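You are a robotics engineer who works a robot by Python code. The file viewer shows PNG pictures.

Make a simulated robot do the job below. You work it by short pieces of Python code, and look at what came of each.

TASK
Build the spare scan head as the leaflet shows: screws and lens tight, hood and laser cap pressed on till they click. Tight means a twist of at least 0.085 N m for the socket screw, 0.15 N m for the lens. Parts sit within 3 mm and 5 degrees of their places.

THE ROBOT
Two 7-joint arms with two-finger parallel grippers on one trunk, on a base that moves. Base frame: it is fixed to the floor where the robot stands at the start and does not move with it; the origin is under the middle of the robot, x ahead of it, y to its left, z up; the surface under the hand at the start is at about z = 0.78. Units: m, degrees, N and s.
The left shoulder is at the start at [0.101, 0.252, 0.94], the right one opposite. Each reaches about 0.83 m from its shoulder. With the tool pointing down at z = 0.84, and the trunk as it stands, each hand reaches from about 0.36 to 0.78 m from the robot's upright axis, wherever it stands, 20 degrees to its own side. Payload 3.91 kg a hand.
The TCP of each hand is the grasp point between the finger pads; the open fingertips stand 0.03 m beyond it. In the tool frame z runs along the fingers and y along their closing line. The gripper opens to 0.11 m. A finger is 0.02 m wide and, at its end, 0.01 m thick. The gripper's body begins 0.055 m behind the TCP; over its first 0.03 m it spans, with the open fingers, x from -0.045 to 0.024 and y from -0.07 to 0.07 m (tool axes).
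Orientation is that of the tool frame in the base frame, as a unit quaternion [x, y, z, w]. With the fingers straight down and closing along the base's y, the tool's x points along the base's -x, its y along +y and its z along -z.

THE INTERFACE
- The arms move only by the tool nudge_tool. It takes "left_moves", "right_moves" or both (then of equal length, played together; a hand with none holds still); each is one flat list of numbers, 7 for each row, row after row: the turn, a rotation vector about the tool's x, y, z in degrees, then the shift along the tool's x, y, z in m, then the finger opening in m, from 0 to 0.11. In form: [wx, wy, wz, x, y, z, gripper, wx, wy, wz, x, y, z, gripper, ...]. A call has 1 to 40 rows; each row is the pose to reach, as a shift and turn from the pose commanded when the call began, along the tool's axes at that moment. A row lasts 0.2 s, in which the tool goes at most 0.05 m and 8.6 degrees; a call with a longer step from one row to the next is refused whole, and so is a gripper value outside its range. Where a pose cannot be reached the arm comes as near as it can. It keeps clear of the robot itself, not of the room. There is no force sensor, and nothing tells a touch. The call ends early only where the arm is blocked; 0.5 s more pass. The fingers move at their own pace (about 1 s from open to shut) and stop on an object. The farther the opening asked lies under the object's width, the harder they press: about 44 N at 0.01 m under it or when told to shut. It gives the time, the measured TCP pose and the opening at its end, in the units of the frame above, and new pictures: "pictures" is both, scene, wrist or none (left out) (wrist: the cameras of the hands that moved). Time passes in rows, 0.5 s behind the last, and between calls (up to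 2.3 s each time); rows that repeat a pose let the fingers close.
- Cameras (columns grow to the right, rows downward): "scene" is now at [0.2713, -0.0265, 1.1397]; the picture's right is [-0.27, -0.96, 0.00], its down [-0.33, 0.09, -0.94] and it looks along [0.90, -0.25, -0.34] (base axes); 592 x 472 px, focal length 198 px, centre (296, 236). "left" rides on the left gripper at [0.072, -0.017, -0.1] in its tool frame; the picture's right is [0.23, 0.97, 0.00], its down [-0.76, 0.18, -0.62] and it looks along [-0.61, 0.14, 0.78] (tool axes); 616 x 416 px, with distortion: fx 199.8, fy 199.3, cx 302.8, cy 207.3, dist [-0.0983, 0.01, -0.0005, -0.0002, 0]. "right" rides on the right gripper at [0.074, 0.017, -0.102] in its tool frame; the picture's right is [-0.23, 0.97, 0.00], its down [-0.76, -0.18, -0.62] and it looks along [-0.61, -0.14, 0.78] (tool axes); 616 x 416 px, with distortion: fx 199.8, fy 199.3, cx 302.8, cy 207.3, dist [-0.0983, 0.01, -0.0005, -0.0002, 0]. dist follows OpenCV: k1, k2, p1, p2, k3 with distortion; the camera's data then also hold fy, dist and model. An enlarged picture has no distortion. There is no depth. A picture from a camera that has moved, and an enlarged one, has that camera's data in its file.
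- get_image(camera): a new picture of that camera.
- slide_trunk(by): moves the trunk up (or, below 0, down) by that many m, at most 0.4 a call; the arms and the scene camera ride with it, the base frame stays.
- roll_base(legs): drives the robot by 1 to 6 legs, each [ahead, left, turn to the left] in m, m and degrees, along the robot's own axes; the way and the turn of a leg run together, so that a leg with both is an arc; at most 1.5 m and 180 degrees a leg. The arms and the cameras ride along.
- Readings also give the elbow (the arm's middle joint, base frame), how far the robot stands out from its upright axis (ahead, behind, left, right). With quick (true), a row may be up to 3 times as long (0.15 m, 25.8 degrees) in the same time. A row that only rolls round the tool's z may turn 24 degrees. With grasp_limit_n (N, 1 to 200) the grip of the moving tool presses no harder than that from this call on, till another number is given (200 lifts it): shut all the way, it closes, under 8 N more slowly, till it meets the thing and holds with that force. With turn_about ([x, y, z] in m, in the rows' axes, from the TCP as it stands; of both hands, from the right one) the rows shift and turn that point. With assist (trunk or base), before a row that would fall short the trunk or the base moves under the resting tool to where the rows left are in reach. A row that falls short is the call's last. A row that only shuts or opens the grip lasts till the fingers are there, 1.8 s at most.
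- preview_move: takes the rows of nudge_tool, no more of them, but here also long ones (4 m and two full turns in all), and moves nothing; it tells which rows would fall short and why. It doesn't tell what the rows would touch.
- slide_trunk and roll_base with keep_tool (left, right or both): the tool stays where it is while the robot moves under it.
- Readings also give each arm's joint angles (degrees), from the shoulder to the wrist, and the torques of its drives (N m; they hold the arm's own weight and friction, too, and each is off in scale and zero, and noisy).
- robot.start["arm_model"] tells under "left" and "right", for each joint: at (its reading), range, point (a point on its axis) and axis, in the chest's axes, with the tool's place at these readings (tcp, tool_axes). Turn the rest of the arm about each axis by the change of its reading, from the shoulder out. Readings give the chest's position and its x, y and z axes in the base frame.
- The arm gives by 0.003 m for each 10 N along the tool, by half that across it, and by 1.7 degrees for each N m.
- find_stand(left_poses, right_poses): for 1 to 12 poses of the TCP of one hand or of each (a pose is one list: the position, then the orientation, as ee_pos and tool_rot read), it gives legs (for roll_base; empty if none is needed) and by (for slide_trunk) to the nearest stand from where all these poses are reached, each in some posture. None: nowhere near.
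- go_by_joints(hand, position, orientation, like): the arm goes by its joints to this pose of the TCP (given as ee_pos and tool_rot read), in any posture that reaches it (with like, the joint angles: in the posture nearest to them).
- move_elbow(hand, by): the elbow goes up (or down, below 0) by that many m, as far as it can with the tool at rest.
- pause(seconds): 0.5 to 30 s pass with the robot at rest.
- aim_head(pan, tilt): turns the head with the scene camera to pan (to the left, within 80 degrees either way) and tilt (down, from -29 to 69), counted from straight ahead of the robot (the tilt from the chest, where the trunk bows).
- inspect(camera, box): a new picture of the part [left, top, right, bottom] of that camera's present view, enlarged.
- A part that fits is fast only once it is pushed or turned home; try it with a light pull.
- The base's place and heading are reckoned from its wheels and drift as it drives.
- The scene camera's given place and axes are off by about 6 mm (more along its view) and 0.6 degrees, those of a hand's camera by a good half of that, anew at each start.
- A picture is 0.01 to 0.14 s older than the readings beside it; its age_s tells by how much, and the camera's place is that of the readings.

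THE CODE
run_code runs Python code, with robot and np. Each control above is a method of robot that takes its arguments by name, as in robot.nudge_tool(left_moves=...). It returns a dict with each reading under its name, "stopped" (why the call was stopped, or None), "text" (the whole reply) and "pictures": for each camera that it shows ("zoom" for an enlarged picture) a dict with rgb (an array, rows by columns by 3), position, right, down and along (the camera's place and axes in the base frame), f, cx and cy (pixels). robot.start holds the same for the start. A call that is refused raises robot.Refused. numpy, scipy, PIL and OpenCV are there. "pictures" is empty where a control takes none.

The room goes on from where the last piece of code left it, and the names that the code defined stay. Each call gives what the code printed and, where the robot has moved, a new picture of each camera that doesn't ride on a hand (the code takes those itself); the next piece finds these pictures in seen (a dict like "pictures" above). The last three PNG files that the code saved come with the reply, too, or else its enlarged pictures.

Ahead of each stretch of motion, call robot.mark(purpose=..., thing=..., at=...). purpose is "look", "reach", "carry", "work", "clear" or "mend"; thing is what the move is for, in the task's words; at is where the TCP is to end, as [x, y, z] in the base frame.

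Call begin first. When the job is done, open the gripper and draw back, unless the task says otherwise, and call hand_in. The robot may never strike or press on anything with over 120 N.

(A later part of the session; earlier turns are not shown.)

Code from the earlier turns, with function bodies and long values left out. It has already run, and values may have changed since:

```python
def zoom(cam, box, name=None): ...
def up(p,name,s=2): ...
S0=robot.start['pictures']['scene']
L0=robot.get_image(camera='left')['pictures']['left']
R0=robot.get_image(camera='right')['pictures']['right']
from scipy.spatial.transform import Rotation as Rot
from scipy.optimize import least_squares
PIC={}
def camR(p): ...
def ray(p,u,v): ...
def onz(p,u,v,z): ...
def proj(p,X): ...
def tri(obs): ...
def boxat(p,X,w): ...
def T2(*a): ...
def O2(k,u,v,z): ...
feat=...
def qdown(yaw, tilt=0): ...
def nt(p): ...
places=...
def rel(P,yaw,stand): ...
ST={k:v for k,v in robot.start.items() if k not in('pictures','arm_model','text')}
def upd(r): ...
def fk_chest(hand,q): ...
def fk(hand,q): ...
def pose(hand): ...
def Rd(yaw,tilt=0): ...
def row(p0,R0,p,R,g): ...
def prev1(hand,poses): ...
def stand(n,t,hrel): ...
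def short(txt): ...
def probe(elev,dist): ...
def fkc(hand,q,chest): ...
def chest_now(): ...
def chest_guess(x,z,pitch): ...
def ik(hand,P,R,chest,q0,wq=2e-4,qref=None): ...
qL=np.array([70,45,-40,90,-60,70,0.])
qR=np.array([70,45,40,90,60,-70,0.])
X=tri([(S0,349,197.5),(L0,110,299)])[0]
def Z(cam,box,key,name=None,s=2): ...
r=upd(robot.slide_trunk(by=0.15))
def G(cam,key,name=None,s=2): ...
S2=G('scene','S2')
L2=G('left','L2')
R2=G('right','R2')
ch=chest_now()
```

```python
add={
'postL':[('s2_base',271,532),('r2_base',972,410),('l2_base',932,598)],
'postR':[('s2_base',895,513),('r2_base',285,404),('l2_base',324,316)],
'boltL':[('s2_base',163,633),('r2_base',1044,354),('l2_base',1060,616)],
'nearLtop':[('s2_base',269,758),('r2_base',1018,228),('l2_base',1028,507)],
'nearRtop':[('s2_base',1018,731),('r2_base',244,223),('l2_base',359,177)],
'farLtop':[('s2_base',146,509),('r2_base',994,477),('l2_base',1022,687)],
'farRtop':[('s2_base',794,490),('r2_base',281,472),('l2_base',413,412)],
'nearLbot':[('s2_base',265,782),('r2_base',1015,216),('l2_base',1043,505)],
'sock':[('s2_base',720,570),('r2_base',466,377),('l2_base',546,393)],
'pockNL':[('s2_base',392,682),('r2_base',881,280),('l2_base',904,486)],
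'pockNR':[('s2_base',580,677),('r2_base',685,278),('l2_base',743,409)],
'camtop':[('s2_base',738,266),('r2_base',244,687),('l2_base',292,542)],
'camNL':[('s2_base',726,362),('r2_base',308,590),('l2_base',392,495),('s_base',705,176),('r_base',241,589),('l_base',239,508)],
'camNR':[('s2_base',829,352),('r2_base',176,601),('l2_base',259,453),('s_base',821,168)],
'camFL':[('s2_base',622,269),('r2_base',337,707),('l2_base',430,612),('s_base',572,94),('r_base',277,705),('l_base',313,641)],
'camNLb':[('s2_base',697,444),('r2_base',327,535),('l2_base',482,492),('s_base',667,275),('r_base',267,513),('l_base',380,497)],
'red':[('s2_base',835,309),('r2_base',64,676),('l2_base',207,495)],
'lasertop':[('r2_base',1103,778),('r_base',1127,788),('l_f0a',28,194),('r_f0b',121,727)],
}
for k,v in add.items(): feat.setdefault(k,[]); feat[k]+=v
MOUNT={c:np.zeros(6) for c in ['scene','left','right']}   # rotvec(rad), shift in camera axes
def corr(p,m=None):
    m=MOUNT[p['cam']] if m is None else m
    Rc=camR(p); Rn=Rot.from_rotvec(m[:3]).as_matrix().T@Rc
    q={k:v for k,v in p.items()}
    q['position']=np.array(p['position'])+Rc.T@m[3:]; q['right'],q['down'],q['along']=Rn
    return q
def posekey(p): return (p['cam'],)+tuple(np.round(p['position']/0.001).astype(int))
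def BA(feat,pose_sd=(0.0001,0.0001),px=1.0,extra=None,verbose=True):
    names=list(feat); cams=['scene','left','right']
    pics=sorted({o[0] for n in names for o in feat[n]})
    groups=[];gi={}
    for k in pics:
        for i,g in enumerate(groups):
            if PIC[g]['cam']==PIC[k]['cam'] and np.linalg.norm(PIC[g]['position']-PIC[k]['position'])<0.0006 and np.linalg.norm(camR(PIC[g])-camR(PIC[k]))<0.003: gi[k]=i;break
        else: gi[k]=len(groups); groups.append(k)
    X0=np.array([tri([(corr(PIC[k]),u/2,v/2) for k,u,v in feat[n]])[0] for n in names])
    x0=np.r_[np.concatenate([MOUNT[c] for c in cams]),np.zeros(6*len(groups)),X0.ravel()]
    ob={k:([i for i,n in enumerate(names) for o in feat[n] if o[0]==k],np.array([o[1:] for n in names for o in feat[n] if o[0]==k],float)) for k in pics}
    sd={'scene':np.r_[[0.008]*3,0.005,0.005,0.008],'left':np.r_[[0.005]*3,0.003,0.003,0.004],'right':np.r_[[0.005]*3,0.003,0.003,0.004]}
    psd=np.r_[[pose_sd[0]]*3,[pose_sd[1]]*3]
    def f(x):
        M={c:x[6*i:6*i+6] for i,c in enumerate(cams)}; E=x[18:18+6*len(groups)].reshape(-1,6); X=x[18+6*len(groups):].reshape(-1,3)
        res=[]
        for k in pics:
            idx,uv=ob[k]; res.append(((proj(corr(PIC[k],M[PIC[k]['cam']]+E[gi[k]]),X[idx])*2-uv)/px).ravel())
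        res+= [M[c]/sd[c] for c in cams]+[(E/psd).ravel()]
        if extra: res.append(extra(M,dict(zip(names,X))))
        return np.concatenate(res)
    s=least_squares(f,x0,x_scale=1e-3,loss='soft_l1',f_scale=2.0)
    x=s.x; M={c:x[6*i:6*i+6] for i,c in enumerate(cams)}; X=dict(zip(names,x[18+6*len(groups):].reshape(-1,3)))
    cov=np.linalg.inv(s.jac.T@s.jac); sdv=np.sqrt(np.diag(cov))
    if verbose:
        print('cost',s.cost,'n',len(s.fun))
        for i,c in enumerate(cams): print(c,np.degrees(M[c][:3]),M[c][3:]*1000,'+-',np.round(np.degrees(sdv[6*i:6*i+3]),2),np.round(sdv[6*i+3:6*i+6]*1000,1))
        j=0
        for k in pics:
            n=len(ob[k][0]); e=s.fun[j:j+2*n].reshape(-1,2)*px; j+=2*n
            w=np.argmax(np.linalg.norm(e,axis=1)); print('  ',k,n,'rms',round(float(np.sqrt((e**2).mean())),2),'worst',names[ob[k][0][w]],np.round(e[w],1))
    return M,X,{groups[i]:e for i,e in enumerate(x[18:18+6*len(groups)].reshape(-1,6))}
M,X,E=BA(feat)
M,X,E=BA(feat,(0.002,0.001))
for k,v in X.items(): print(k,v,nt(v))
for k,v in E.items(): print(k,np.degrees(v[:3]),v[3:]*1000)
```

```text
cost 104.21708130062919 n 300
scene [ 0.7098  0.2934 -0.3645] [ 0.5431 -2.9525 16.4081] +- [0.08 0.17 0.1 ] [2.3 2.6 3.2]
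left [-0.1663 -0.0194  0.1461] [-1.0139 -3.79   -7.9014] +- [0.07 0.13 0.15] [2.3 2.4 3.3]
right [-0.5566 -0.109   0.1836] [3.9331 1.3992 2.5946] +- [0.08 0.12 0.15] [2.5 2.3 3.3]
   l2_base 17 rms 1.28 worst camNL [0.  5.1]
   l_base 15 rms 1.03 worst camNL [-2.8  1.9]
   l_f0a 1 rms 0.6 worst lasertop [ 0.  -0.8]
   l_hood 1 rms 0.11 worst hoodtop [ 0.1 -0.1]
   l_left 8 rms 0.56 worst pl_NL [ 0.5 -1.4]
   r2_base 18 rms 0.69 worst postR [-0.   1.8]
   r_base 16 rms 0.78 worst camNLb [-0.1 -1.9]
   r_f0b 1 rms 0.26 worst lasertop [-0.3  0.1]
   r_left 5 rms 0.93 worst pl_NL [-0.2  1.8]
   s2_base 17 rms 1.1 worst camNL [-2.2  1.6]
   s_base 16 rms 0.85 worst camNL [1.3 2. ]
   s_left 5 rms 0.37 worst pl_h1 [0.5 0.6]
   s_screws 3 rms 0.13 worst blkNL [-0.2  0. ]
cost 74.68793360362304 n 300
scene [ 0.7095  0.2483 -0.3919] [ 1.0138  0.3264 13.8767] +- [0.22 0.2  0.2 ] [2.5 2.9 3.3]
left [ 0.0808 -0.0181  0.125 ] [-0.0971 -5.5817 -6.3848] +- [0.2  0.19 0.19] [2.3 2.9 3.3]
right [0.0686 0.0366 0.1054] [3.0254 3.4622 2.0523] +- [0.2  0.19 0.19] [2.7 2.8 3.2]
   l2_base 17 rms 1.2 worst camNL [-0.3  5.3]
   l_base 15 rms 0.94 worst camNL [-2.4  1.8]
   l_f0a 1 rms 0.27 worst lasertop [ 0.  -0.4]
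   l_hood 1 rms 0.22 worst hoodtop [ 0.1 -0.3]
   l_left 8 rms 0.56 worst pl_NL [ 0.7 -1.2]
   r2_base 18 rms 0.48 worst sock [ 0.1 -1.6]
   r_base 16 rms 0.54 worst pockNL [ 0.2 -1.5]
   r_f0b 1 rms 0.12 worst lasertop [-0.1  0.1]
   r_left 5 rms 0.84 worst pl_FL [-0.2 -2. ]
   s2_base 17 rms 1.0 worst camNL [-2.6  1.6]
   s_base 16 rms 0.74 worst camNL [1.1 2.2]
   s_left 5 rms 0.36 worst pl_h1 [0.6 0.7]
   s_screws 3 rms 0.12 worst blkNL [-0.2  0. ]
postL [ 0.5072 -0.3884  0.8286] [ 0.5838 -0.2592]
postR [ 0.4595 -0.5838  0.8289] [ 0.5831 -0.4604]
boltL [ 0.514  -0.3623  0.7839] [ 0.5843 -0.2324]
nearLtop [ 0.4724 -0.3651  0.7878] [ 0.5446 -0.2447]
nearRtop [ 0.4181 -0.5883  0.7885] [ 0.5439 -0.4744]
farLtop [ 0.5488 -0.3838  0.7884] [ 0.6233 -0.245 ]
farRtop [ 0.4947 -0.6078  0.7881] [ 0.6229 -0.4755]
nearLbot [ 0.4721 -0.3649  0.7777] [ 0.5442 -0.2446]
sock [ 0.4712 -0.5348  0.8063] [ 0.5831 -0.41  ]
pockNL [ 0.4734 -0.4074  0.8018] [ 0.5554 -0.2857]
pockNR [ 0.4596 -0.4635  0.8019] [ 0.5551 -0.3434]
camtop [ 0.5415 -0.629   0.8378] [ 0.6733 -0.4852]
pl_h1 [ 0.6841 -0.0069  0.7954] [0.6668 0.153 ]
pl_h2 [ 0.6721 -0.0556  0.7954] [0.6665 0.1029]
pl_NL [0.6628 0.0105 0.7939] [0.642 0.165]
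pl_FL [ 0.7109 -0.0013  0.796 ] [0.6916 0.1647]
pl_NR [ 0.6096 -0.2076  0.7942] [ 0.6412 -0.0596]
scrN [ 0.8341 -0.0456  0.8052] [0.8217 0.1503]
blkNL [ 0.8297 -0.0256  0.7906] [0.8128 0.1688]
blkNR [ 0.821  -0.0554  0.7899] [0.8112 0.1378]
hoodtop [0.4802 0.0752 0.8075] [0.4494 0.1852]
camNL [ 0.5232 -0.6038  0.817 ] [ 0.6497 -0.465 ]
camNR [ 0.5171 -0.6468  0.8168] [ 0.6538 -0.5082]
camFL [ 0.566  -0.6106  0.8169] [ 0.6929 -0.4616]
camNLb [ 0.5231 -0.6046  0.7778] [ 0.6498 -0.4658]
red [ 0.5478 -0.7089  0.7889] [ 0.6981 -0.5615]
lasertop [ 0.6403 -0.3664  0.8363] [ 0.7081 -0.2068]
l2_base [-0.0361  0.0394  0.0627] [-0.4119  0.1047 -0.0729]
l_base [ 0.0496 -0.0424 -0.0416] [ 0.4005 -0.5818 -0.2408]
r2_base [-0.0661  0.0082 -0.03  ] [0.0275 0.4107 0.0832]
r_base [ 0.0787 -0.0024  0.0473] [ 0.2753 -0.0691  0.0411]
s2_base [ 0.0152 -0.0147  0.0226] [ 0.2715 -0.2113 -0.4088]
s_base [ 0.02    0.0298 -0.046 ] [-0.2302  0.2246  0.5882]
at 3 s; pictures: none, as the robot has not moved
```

```python
MOUNT.update(M); F=dict(X)
def C(k): return corr(PIC[k])
def T2(*a): return tri([(C(k),u/2,v/2) for k,u,v in a])
def O2(k,u,v,z): return onz(C(k),u/2,v/2,z)
S0['cam']='scene'; L0['cam']='left'; R0['cam']='right'; PIC.update(S0=S0,L0=L0,R0=R0)
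for n,o in dict(leafTL=[('S0',698,395),('S2',676,476),('L0',220,598)],leafTR=[('S0',961,396),('S2',910,477)],ring=[('s_ring',543,158),('S2',610,578)]).items():
    X_,res=T2(*o); print(n,X_,nt(X_),res)
print('leaf front',nt(O2('S0',706,592,0.778)),nt(O2('S0',994,592,0.778)))
print('ring',O2('s_ring',541,238,0.778),nt(O2('s_ring',541,238,0.778)),'cap',nt(O2('s_ring',578,808,0.778)),'scrF',nt(O2('s_screws',602,273,0.805)))
st=stand(0.185,-0.215,-19); print(st)
aR=rel([0.5415,-0.629,0.96],81.5,st); aL=rel([0.640,-0.366,0.96],-13.5,st)
qr,e,el=ik('right',np.array(aR[:3]),Rot.from_quat(aR[3:]),ch,np.array([110,30,-85,90,80,-88,-40.])); print(aR,qr,e,el)
ql,e,el=ik('left',np.array(aL[:3]),Rot.from_quat(aL[3:]),ch,np.array([120,40,-97,110,-97,81,-91.])); print(aL,ql,e,el)
for h,q in (('right',qr),('left',ql)):
    q0=np.array(ST[h+'_joint angles'])
    for s in np.linspace(0,1,6): print(h,fk(h,q0+(q-q0)*s)[0],fk(h,q0+(q-q0)*s)[1][:,2])
```

```text
leafTL [ 0.8504 -0.3638  1.0424] [ 0.9119 -0.1552] [0.0018, 0.001, 0.0011]
leafTR [ 0.7402 -0.7767  1.043 ] [ 0.901  -0.5825] [0.0015, 0.0015]
ring [ 0.9169 -0.2647  0.7997] [ 0.9533 -0.0433] [0.0003, 0.0003]
leaf front [ 0.7658 -0.1519] [ 0.7542 -0.5787]
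ring [ 0.9218 -0.267   0.778 ] [ 0.9586 -0.0444] cap [ 0.7626 -0.0303] scrF [0.8656 0.1472]
[np.float64(0.1296976820445505), np.float64(-0.25224692519884295), -32.5]
[0.5497398318636675, -0.09648909631722086, 0.96, -0.838670567945424, 0.5446390350150271, 5.135376132867282e-17, 3.3349522546092805e-17] [131.1113  23.5273 -93.4316  87.2497  99.3327 -91.1312 -50.4745] 9.617476518336236e-07 [ 0.3864 -0.3581  1.1391]
[0.49150409228102215, 0.17824686535373024, 0.96, -0.16504760586067765, 0.9862856015372314, 1.010625111121064e-17, 6.039257524838461e-17] [133.1311  40.9099 -94.2619 107.1211 -80.0558  90.9004 -95.066 ] 8.093527739976135e-07 [0.3393 0.4467 1.14  ]
right [ 0.3449 -0.4212  1.2599] [-0.0032  0.0015 -1.    ]
right [ 0.3473 -0.5244  1.1597] [ 0.0915  0.3085 -0.9468]
right [ 0.4092 -0.506   1.0371] [ 0.0572  0.531  -0.8455]
right [ 0.4933 -0.381   0.9674] [-0.084   0.5751 -0.8138]
right [ 0.5401 -0.2189  0.9543] [-0.1669  0.3827 -0.9087]
right [ 0.5497 -0.0965  0.96  ] [ 0.  0. -1.]
left [ 0.433  -0.0107  1.2696] [-0.0015 -0.0011 -1.    ]
left [0.4731 0.0282 1.2183] [ 0.0161 -0.0026 -0.9999]
left [0.5009 0.0682 1.1585] [ 0.0257  0.0016 -0.9997]
left [0.5142 0.1076 1.0931] [ 0.0264  0.0067 -0.9997]
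left [0.5112 0.1449 1.0256] [ 0.0178  0.0078 -0.9998]
left [0.4915 0.1782 0.96  ] [-0.      0.0001 -1.    ]
at 3 s; pictures: none, as the robot has not moved
```

```python
fl=lambda a:[float(x) for x in a]
robot.mark(purpose='reach', thing='laser', at=[0.640,-0.366,0.96])
r=upd(robot.go_by_joints(hand='left',position=fl(aL[:3]),orientation=fl(aL[3:]),like=fl(ql))); print(r['text'])
robot.mark(purpose='reach', thing='camera block', at=[0.5415,-0.629,0.96])
r=upd(robot.go_by_joints(hand='right',position=fl(aR[:3]),orientation=fl(aR[3:]),like=fl(qr))); print(r['text'])
robot.mark(purpose='look', thing='base plate and the room under the bench', at=fl(aR[:3]))
r=upd(robot.aim_head(pan=0,tilt=60)); print(r['text'])
S3=G('scene','S3','a.png'); L3=G('left','L3','b.png'); R3=G('right','R3','c.png')
```

```text
clock: 5.5
left_ee_pos: [0.4916, 0.178, 0.9586]
left_tool_rot: [-0.164, 0.987, 0.0, 0.001]
left_grip_width: 0.1104
left_joint angles: [134.5, 40.8, -96.0, 107.2, -79.4, 89.7, -95.4]
left_joint torques: [16.85, 0.62, 10.69, -0.09, 0.24, 0.21, -0.21]
left_elbow: [0.3394, 0.4457, 1.1478]
right_ee_pos: [0.3431, -0.421, 1.2588]
right_tool_rot: [0.0, 1.0, 0.001, -0.001]
right_grip_width: 0.1098
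right_joint angles: [35.9, 130.0, 26.8, 92.7, 135.9, -113.1, 20.9]
right_joint torques: [4.41, 9.35, 4.84, -4.04, 0.0, 0.15, 0.07]
right_elbow: [0.0832, -0.4978, 1.3097]
trunk travel left (down, up): [-0.35, 0.164]
robot x, y, heading: [-0.0001, 0.0002, -0.1]
stands out: [0.54, 0.307, 0.513, 0.576]
chest position: [0.0565, -0.0006, 1.095]
chest axes: [[0.8583, 0.0, -0.5131], [0.0, 1.0, 0.0001], [0.5131, -0.0001, 0.8583]]
head pan, tilt: [-15.6, 20.1]
clock: 10.6
left_ee_pos: [0.4908, 0.1777, 0.9612]
left_tool_rot: [-0.164, 0.987, 0.0, 0.001]
left_grip_width: 0.1104
left_joint angles: [134.7, 40.7, -95.9, 107.0, -79.2, 89.9, -95.4]
left_joint torques: [16.67, 0.66, 10.58, -0.04, 0.16, 0.12, -0.18]
left_elbow: [0.3385, 0.4486, 1.1444]
right_ee_pos: [0.5497, -0.098, 0.9606]
right_tool_rot: [0.838, -0.546, 0.0, -0.001]
right_grip_width: 0.1098
right_joint angles: [130.1, 23.7, -91.7, 87.3, 98.2, -92.4, -50.2]
right_joint torques: [14.12, 0.85, 7.42, -1.7, -0.05, 0.28, 0.1]
right_elbow: [0.3859, -0.3602, 1.1353]
trunk travel left (down, up): [-0.35, 0.164]
robot x, y, heading: [-0.0001, 0.0002, -0.1]
stands out: [0.618, 0.307, 0.513, 0.424]
chest position: [0.0566, 0.0011, 1.0942]
chest axes: [[0.8579, 0.0, -0.5138], [0.0, 1.0, 0.0001], [0.5138, -0.0001, 0.8579]]
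head pan, tilt: [-15.6, 20.1]
clock: 12.1
left_ee_pos: [0.4909, 0.1779, 0.9609]
left_tool_rot: [-0.164, 0.987, 0.0, 0.001]
left_grip_width: 0.1104
left_joint angles: [134.7, 40.7, -95.9, 107.0, -79.2, 89.9, -95.4]
left_joint torques: [17.33, 0.36, 10.64, 0.02, 0.23, 0.18, -0.2]
left_elbow: [0.3385, 0.4486, 1.1444]
right_ee_pos: [0.5499, -0.098, 0.9604]
right_tool_rot: [0.838, -0.546, 0.0, -0.001]
right_grip_width: 0.1098
right_joint angles: [130.1, 23.8, -91.6, 87.3, 98.2, -92.3, -50.2]
right_joint torques: [14.53, 0.52, 7.45, -1.9, 0.03, 0.16, 0.06]
right_elbow: [0.3882, -0.3579, 1.1342]
trunk travel left (down, up): [-0.35, 0.164]
robot x, y, heading: [-0.0001, 0.0002, -0.1]
stands out: [0.618, 0.307, 0.513, 0.424]
chest position: [0.0568, 0.0012, 1.0942]
chest axes: [[0.8579, 0.0, -0.5139], [0.0, 1.0, 0.0], [0.5139, 0.0, 0.8579]]
head pan, tilt: [-0.1, 60.1]
at 12 s; pictures: scene, a.png, b.png, c.png
```

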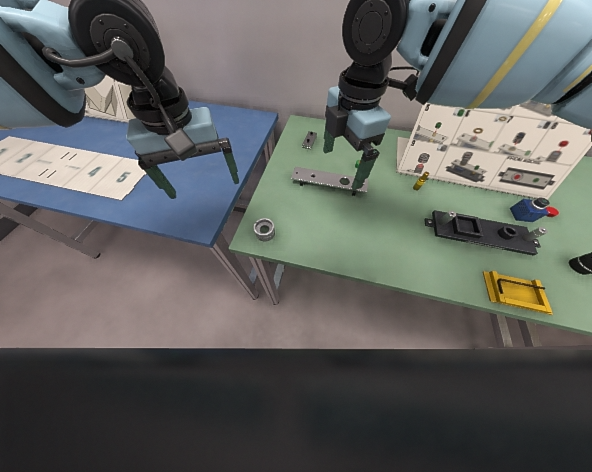

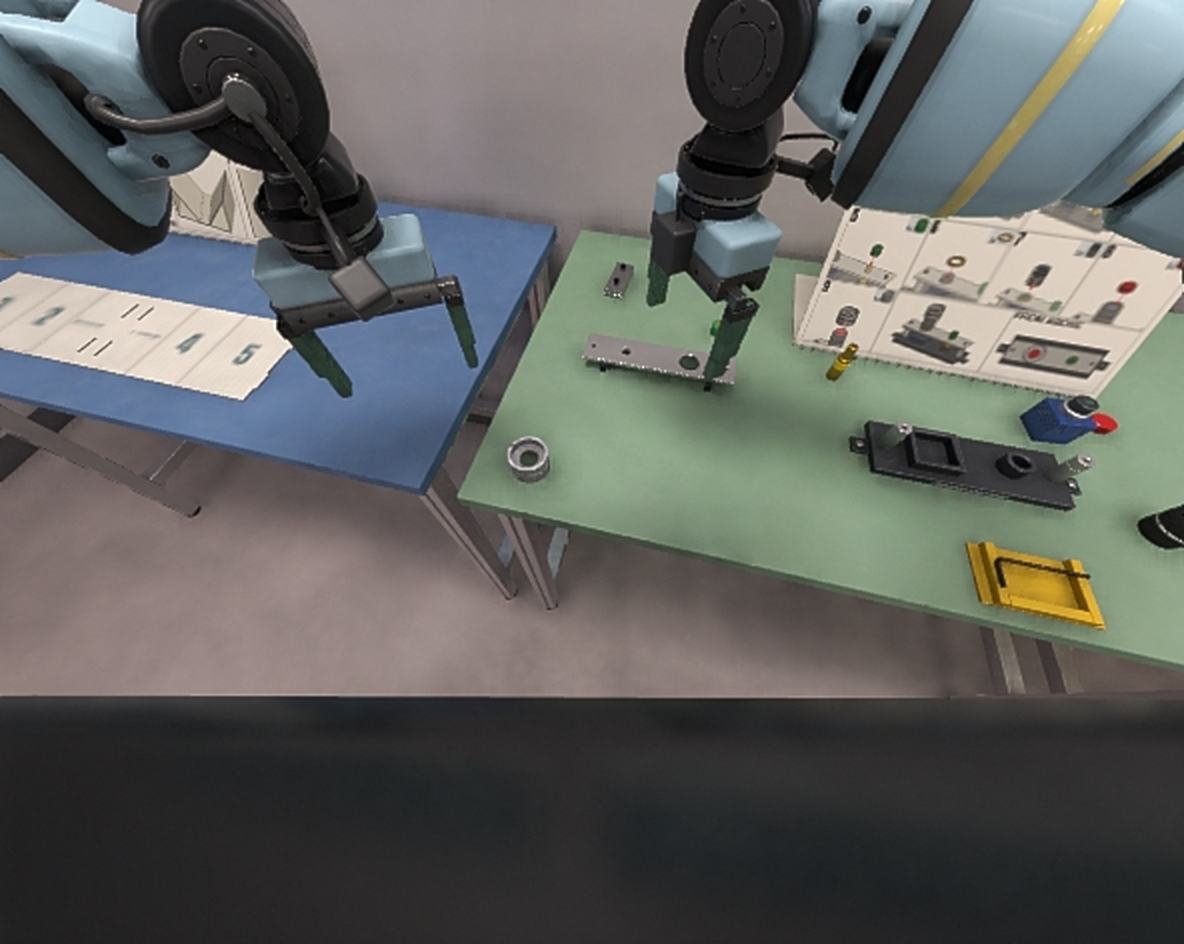

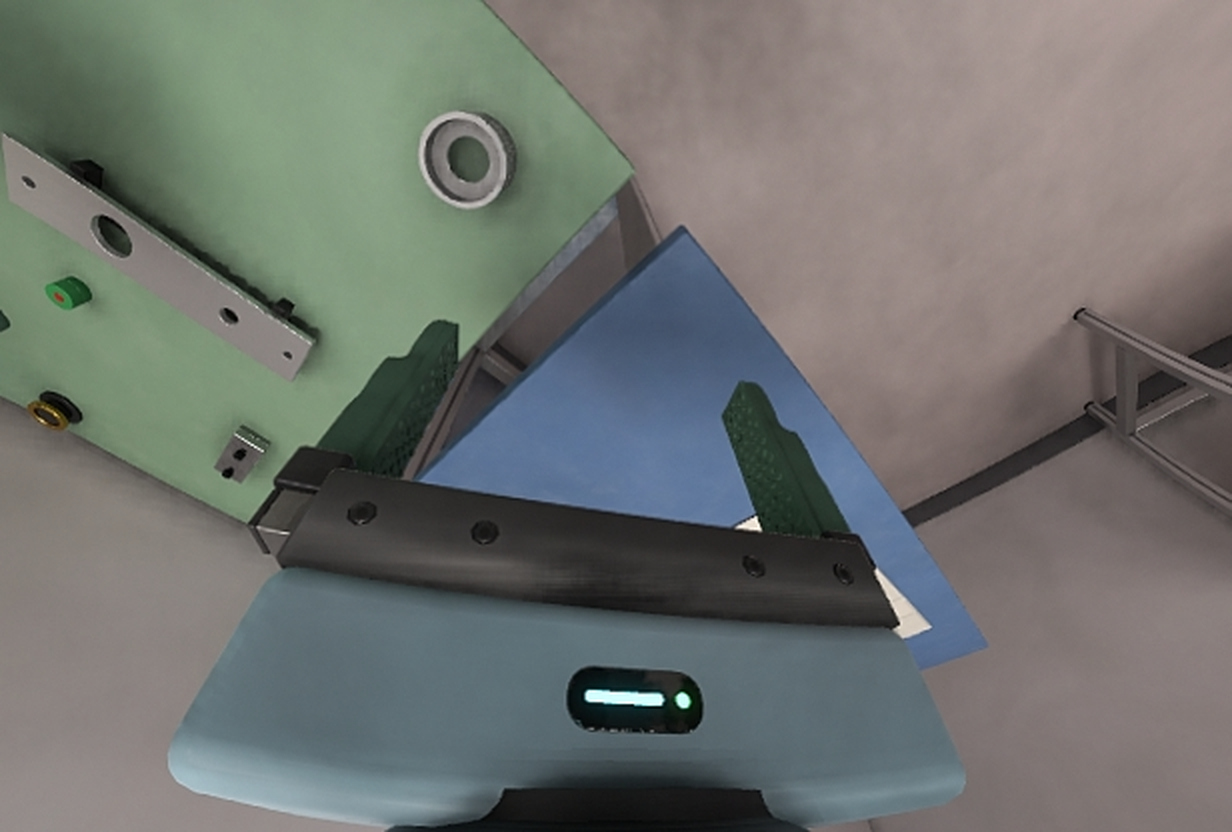

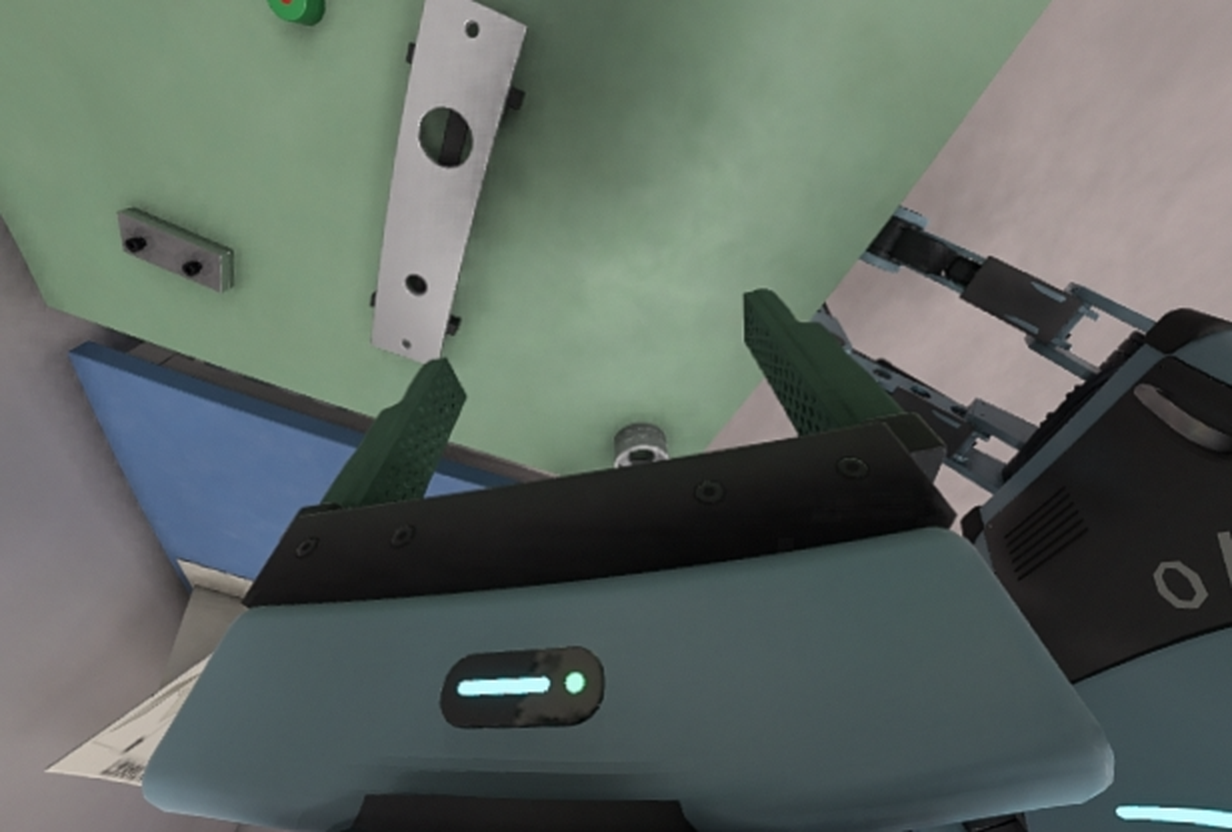

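```python
Z('right',[130,0,330,190],'r3_plate','a.png')
Z('right',[45,90,135,155],'r3_scr','b.png')
Z('left',[0,55,180,250],'l3_plate','c.png')
Z('left',[185,45,285,115],'l3_hood')
Z('scene',[280,120,380,200],'s3_plate')
Z('scene',[410,170,570,260],'s3_base')
Z('scene',[235,205,295,255],'s3_hood')
```

```text
at 12 s; pictures: a.png, b.png, c.png
```

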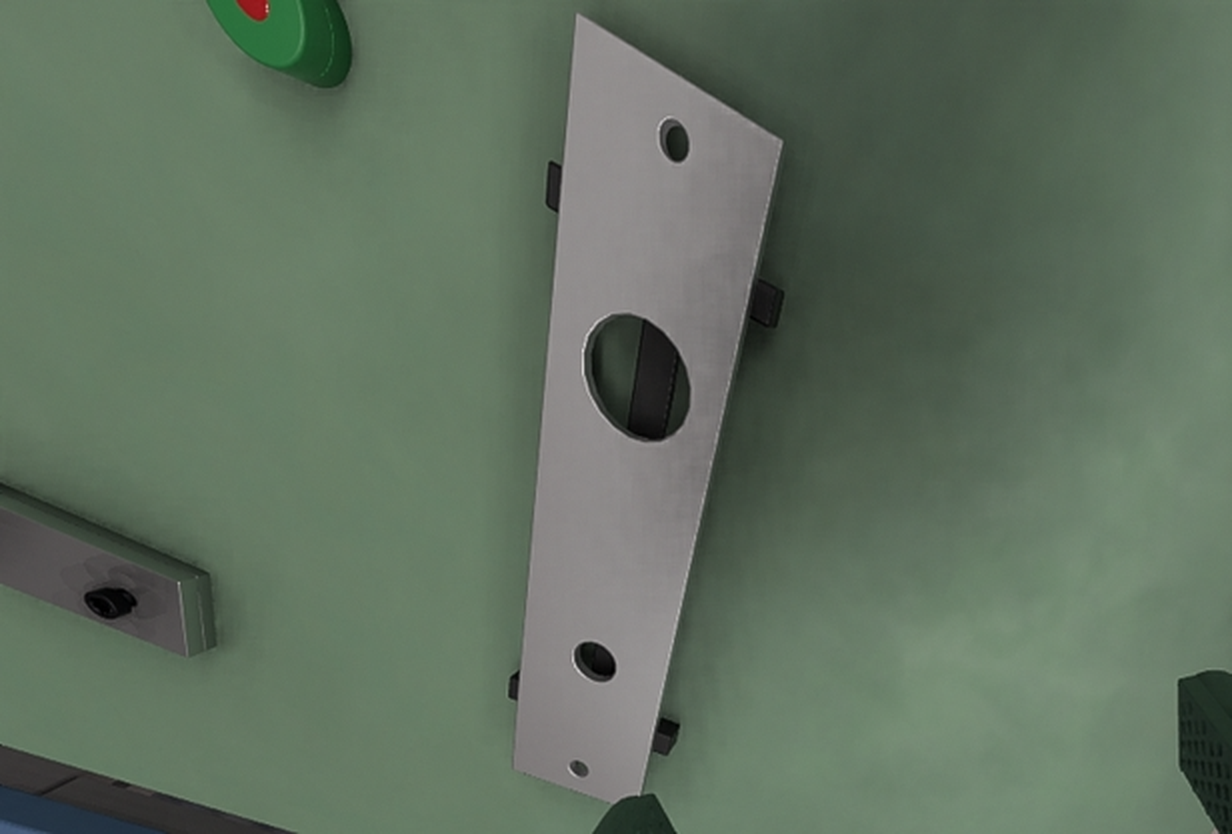

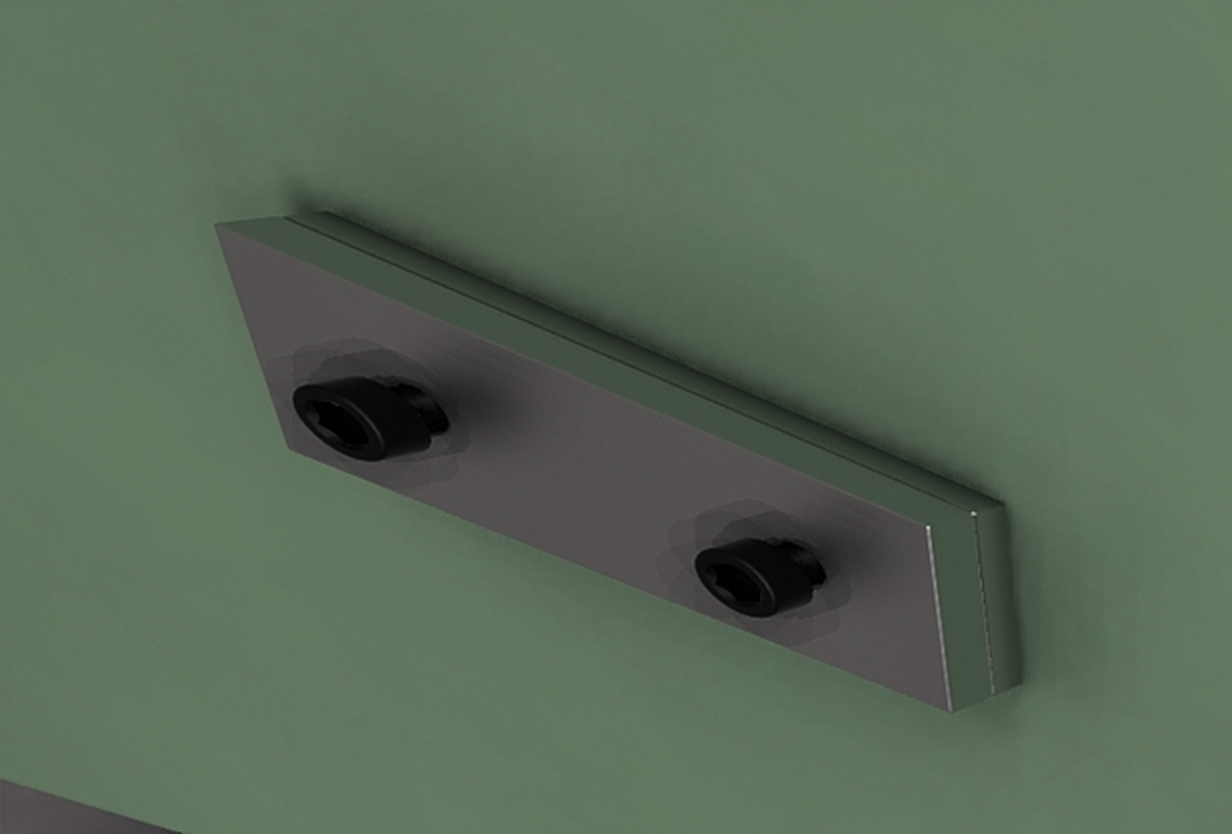

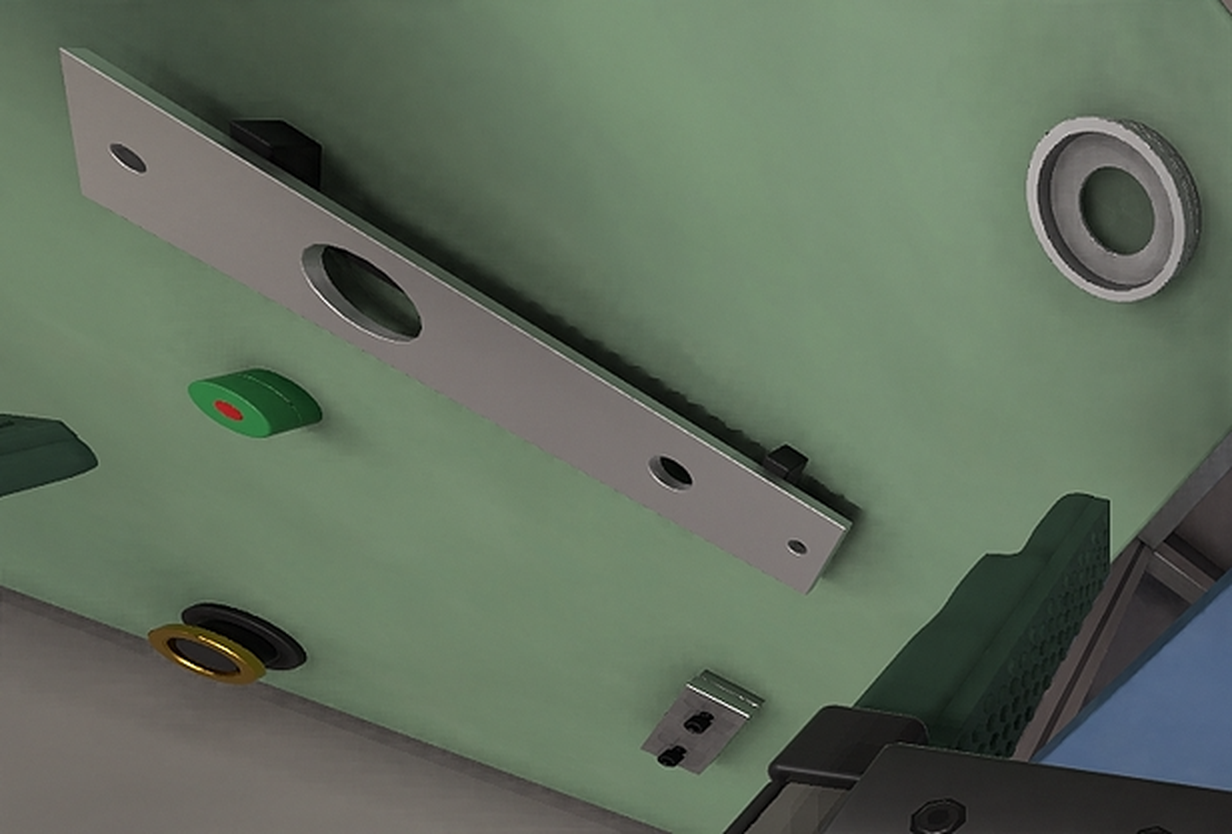

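```python
up(PIC['s3_plate'],'a.png');up(PIC['s3_base'],'b.png');up(PIC['l3_hood'],'c.png')
```

```text
at 12 s; pictures: a.png, b.png, c.png
```

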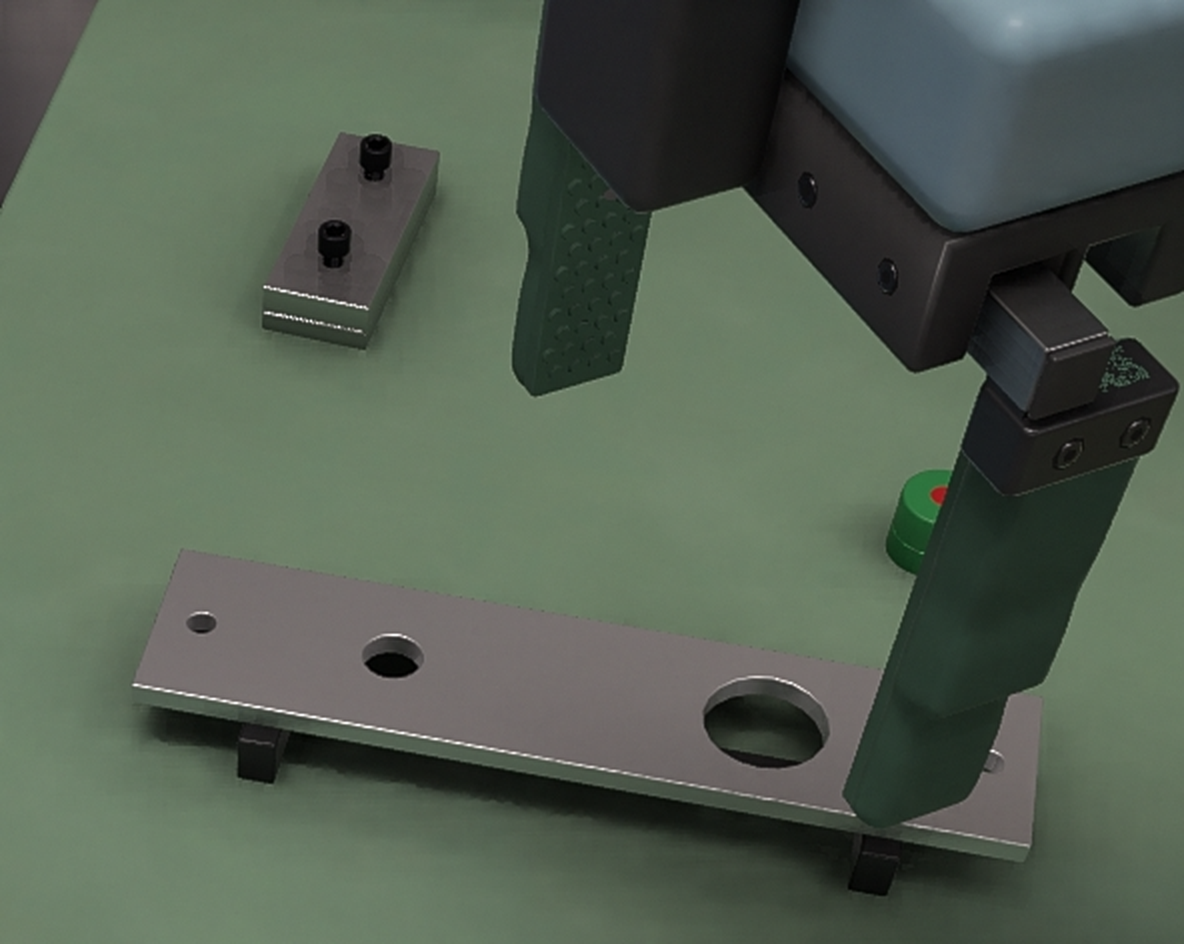

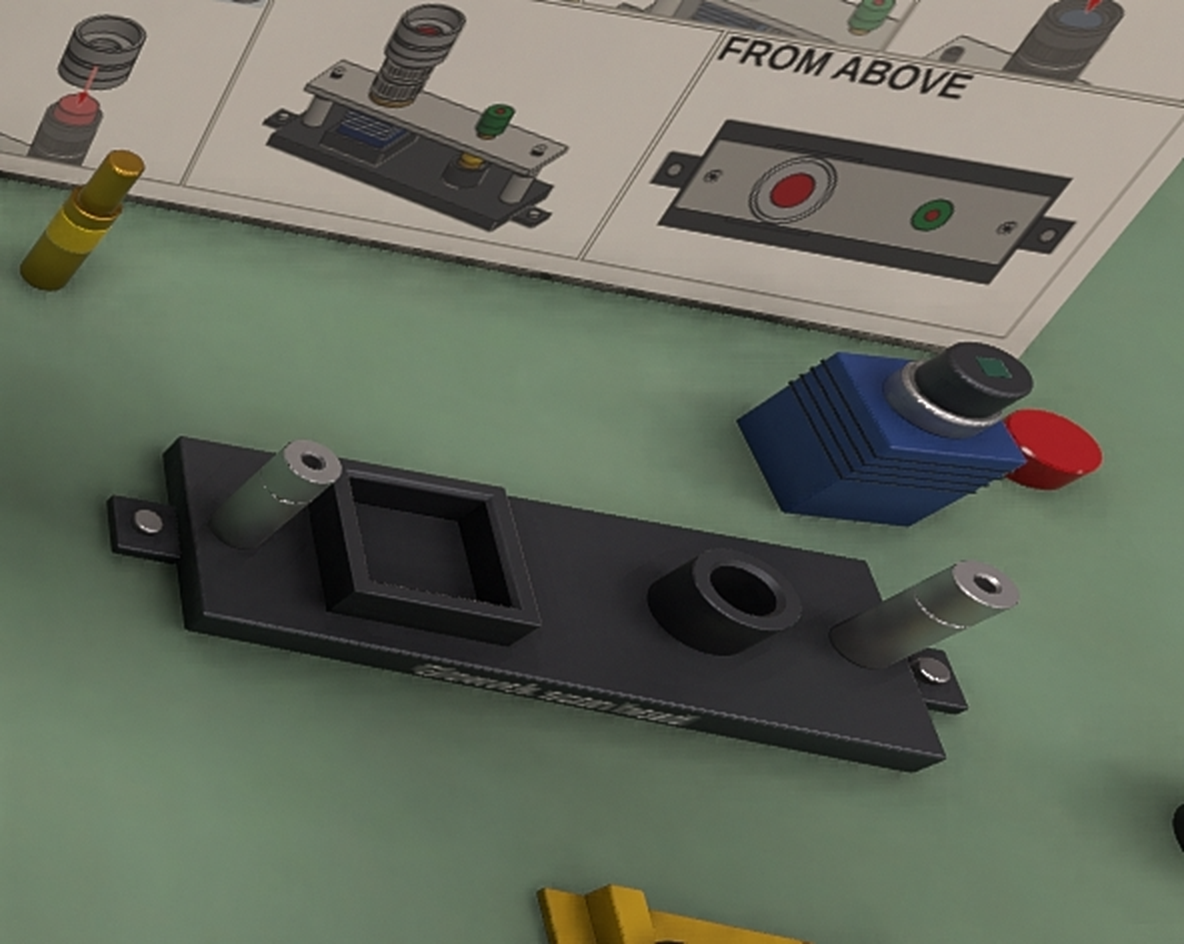

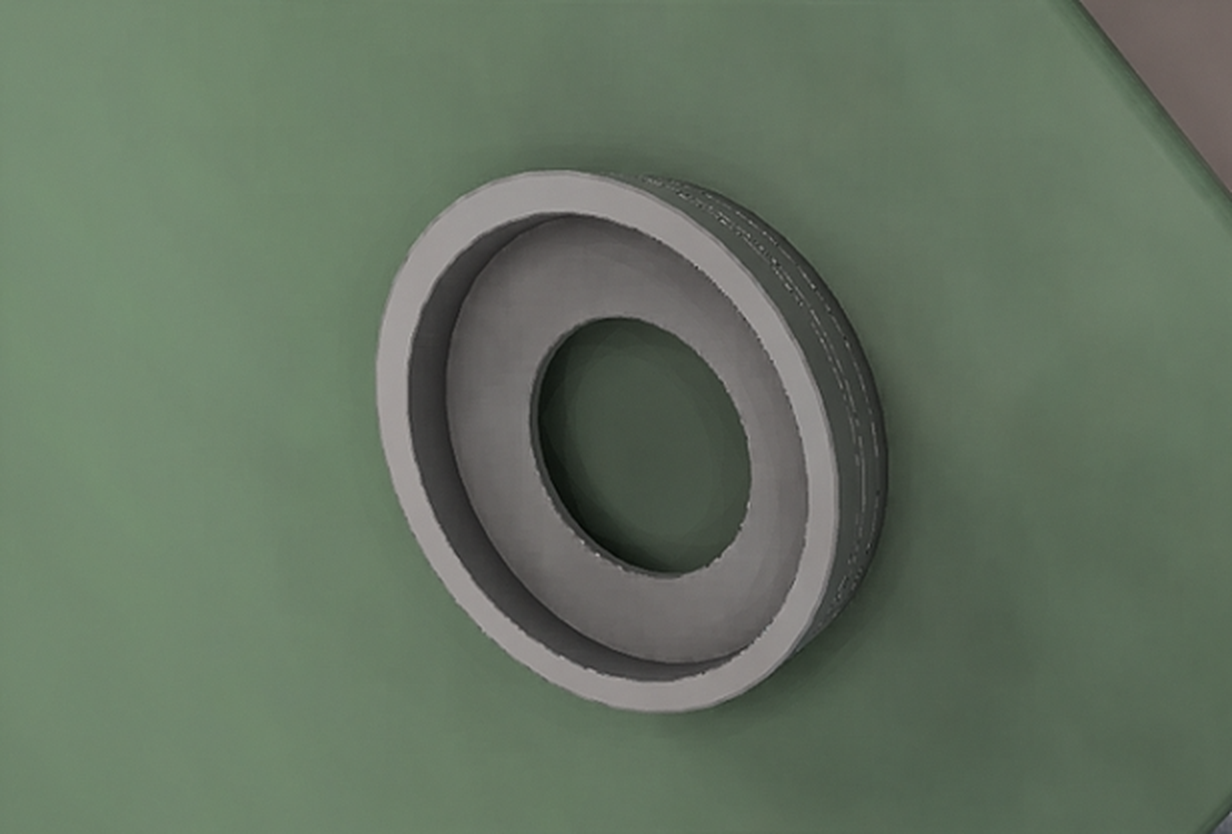

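```python
add={
'pl_h1':[('r3_plate',578,768.5),('l3_plate',797,547),('s3_plate',201,622)],
'pl_h2':[('r3_plate',594,662),('l3_plate',670.5,473.5),('s3_plate',393,655)],
'pl_h4':[('r3_plate',673,140),('l3_plate',127,158.5),('s_left',974,656)],
'pl_NL':[('l3_plate',847,529),('s3_plate',133,686)],
'pl_FL':[('r3_plate',513,768),('l3_plate',807,594),('s3_plate',181,549)],
'pl_NR':[('r3_plate',783,141),('l3_plate',61,48),('s3_plate',1031,846)],
'pl_FR':[('r3_plate',577,13),('l3_plate',82,193),('s3_plate',1043,698),('s_left',1004,585)],
'scrN':[('r3_scr',735,581),('s3_plate',334,231),('l3_plate',695,726)],
'scrF':[('r3_scr',338,421),('s3_plate',376,144),('s_screws',602,273),('l3_plate',667,759)],
'blkNL':[('r3_scr',951,712),('s3_plate',263,287),('l3_plate',749,716)],
'blkNR':[('r3_scr',929,527),('s3_plate',368,308),('l3_plate',687,685)],
'blkFL':[('r3_scr',289,448),('s3_plate',341,132),('s_screws',518,267),('l3_plate',699,774)],
'blkFR':[('r3_scr',215,224),('s3_plate',439,151),('s_screws',757,274),('l3_plate',641,748)],
'blkNRb':[('r3_scr',1004,504),('s3_plate',365,348),('s_screws',625,721)],
'captop':[('l3_plate',228,410),('s_ring',580,717),('s_left',856,421)],
'ringtop':[('l3_plate',206,655),('s_ring',543,159)],
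'postL':[('s3_base',313,462)],'postR':[('s3_base',986,584)],'boltL':[('s3_base',148,520)],
'nearLtop':[('s3_base',203,614)],'nearRtop':[('s3_base',945,757)],'farLtop':[('s3_base',181,437)],'farRtop':[('s3_base',865,561)],
'nearLbot':[('s3_base',186,629)],'sock':[('s3_base',748,590)],'pockNL':[('s3_base',354,593)],'pockNR':[('s3_base',541,624)],
'camtop':[('s3_base',994,368)],'camNR':[('s3_base',1025,462)],'camFL':[('s3_base',838,352)],'camNLb':[('s3_base',782,512)],'lasertop':[('s3_base',126,163)],
}
for k,v in add.items(): feat.setdefault(k,[]); feat[k]+=v
feat.pop('camNL')
M,X,E=BA(feat,(0.001,0.0004))
MOUNT.update(M); F=dict(X)
for k,v in X.items(): print(k,v,nt(v))
for k,v in E.items(): print(k,np.degrees(v[:3]),v[3:]*1000)
```

```text
cost 104.11351293527699 n 438
scene [ 0.5638  0.1877 -0.2256] [ 0.8142 -2.5728 11.7005] +- [0.08 0.09 0.08] [0.8 0.9 0.7]
left [-0.143   0.1059  0.2128] [  0.8623  -7.5764 -10.8002] +- [0.09 0.09 0.1 ] [0.8 1.  0.9]
right [-0.0007  0.168   0.2067] [ 3.6775  1.5156 -0.0076] +- [0.11 0.1  0.09] [0.8 1.2 1. ]
   l2_base 16 rms 0.87 worst nearLtop [1.2 1.9]
   l3_plate 15 rms 0.58 worst scrF [0.3 1.9]
   l_base 14 rms 0.81 worst pockNL [0.6 2.4]
   l_f0a 1 rms 0.61 worst lasertop [ 0.5 -0.7]
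   l_hood 1 rms 0.09 worst hoodtop [ 0.1 -0.1]
   l_left 8 rms 0.94 worst scrN [-1.1  2. ]
   r2_base 17 rms 0.5 worst sock [ 0.1 -1.5]
   r3_plate 6 rms 0.53 worst pl_NR [-1.2  0.3]
   r3_scr 7 rms 0.51 worst blkNRb [ 0.8 -1.3]
   r_base 15 rms 0.58 worst pockNL [ 0.3 -1.6]
   r_f0b 1 rms 0.12 worst lasertop [-0.2  0. ]
   r_left 5 rms 0.98 worst pl_FL [-1.  -1.6]
   s2_base 16 rms 1.02 worst camNLb [-2.8  0.5]
   s3_base 16 rms 0.84 worst pockNL [ 0.1 -2.6]
   s3_plate 13 rms 0.62 worst blkNRb [0.5 1.4]
   s_base 15 rms 0.76 worst camtop [ 2.2 -0.2]
   s_left 8 rms 0.53 worst pl_NR [ 1.3 -0.6]
   s_ring 2 rms 0.3 worst ringtop [0.1 0.5]
   s_screws 7 rms 0.75 worst blkNRb [-1.1 -1.5]
postL [ 0.5047 -0.386   0.8312] [ 0.5809 -0.2575]
postR [ 0.4572 -0.5807  0.8309] [ 0.5801 -0.458 ]
boltL [ 0.5116 -0.3599  0.7866] [ 0.5815 -0.2305]
nearLtop [ 0.4702 -0.3627  0.7904] [ 0.5419 -0.2429]
nearRtop [ 0.416  -0.5851  0.7904] [ 0.5411 -0.4719]
farLtop [ 0.5463 -0.3813  0.791 ] [ 0.6203 -0.2432]
farRtop [ 0.4924 -0.6046  0.79  ] [ 0.6199 -0.473 ]
nearLbot [ 0.4698 -0.3624  0.7804] [ 0.5414 -0.2427]
sock [ 0.4688 -0.5319  0.8086] [ 0.5801 -0.4077]
pockNL [ 0.471  -0.4049  0.8043] [ 0.5525 -0.2838]
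pockNR [ 0.4573 -0.4607  0.8046] [ 0.5522 -0.3413]
camtop [ 0.5389 -0.626   0.8395] [ 0.6701 -0.4829]
pl_h1 [ 0.6816 -0.0051  0.7993] [0.664  0.1542]
pl_h2 [ 0.6696 -0.0538  0.7993] [0.6637 0.104 ]
pl_NL [0.6608 0.0124 0.7973] [0.6396 0.1663]
pl_FL [0.709  0.0005 0.7993] [0.6893 0.166 ]
pl_NR [ 0.6059 -0.2052  0.7987] [ 0.6371 -0.058 ]
scrN [ 0.84   -0.0441  0.8033] [0.827  0.1532]
blkNL [ 0.8273 -0.0237  0.7941] [0.8099 0.1701]
blkNR [ 0.8176 -0.0535  0.7939] [0.8075 0.1389]
hoodtop [0.4779 0.0768 0.8105] [0.4468 0.1863]
camNR [ 0.5146 -0.6436  0.8187] [ 0.6506 -0.5057]
camFL [ 0.5635 -0.6076  0.8188] [ 0.6897 -0.4593]
camNLb [ 0.5208 -0.6015  0.7796] [ 0.6468 -0.4634]
red [ 0.5453 -0.7057  0.7905] [ 0.6949 -0.5589]
lasertop [ 0.6374 -0.3641  0.8391] [ 0.7048 -0.2053]
pl_h4 [ 0.6337 -0.2     0.7994] [ 0.6629 -0.0465]
pl_FR [ 0.6555 -0.2174  0.7992] [ 0.6881 -0.0583]
scrF [ 0.8816 -0.0579  0.8036] [0.8708 0.1495]
blkFL [ 0.9028 -0.0483  0.7942] [0.8891 0.1638]
blkFR [ 0.8931 -0.0781  0.7941] [0.8867 0.1325]
blkNRb [ 0.817  -0.0537  0.7808] [0.807  0.1385]
captop [ 0.7325 -0.2055  0.7981] [ 0.7603 -0.0288]
ringtop [ 0.9208 -0.2656  0.7982] [ 0.9574 -0.0433]
l2_base [-0.0391  0.0316  0.0265] [-0.3011  0.054   0.1762]
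l3_plate [-0.0158 -0.0221  0.025 ] [ 0.1654 -0.3762 -0.1789]
l_base [ 0.0517 -0.0046 -0.0455] [ 0.1369  0.2098 -0.062 ]
r2_base [-0.0705 -0.011  -0.0188] [-0.0502  0.2822  0.0297]
r3_plate [ 0.026  -0.0061 -0.0247] [-0.1164 -0.1826  0.1521]
r_base [0.0364 0.024  0.0563] [ 0.23   -0.0622 -0.1838]
s2_base [ 0.013   0.0185 -0.0117] [ 0.2761  0.0346 -0.11  ]
s3_base [-0.0155 -0.0251  0.0235] [-0.3833  0.0412  0.0724]
s_base [ 0.01    0.0091 -0.0149] [ 0.0904 -0.0923  0.0607]
at 12 s; pictures: none, as the robot has not moved
```

```python
SAMP={'left':[],'right':[]}
def addsamp(h,p,ee,q): SAMP[h].append((np.array(ee),Rot.from_quat(q),np.array(p['position']),camR(p)))
for h,ks in (('left',['L0','L2','L3']),('right',['R0','R2','R3'])):
    for k in ks:
        s=PIC[k].get('st',robot.start); addsamp(h,PIC[k],s[h+'_ee_pos'],s[h+'_tool_rot'])
NOM={}
def fitnom():
    for h in SAMP:
        t=np.array([R.inv().apply(c-e) for e,R,c,Rc in SAMP[h]])
        Rs=Rot.concatenate([R.inv()*Rot.from_matrix(Rc.T) for e,R,c,Rc in SAMP[h]])
        NOM[h]=(t.mean(0),Rs.mean()); print(h,len(t),t.mean(0),t.std(0),'\n',Rs.mean().as_matrix().T, np.degrees((Rs.mean().inv()*Rs).as_rotvec().std(0)))
fitnom()
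def toolpose(p):
    t,Rn=NOM[p['cam']]; R=Rot.from_matrix(camR(p).T)*Rn.inv(); return np.array(p['position'])-R.apply(t),R
def intool(p,u,v,axis,val):
    o,d=ray(corr(p),u/2,v/2); e,R=toolpose(p); o=R.inv().apply(o-e); d=R.inv().apply(d); return o+d*(val-o[axis])/d[axis]
for k,u,v in [('l_f0a',875,119),('l_f0a',875,300),('l_f0b',420,92),('l_f0b',342,235),('r_f0b',307,127),('r_f0b',310,328)]:
    print(k,intool(PIC[k],u,v,2,0.03))
up(PIC['r_f0a'],'a.png')
```

```text
left 3 [ 0.0717 -0.0167 -0.0998] [0.0012 0.0001 0.0005] 
 [[ 0.2263  0.9741  0.0013]
 [-0.7613  0.1776 -0.6236]
 [-0.6077  0.1401  0.7817]] [0.062  0.0543 0.0669]
right 3 [ 0.0737  0.0167 -0.1018] [0.0008 0.0018 0.0003] 
 [[-0.227   0.9739  0.0012]
 [-0.7619 -0.1768 -0.6231]
 [-0.6066 -0.1424  0.7821]] [0.054  0.0227 0.0672]
l_f0a [ 0.0098 -0.0564  0.03  ]
l_f0a [-0.0103 -0.0564  0.03  ]
l_f0b [0.0093 0.0552 0.03  ]
l_f0b [-0.01   0.055  0.03 ]
r_f0b [0.0104 0.0552 0.03  ]
r_f0b [-0.0098  0.0552  0.03  ]
at 12 s; pictures: a.png
```

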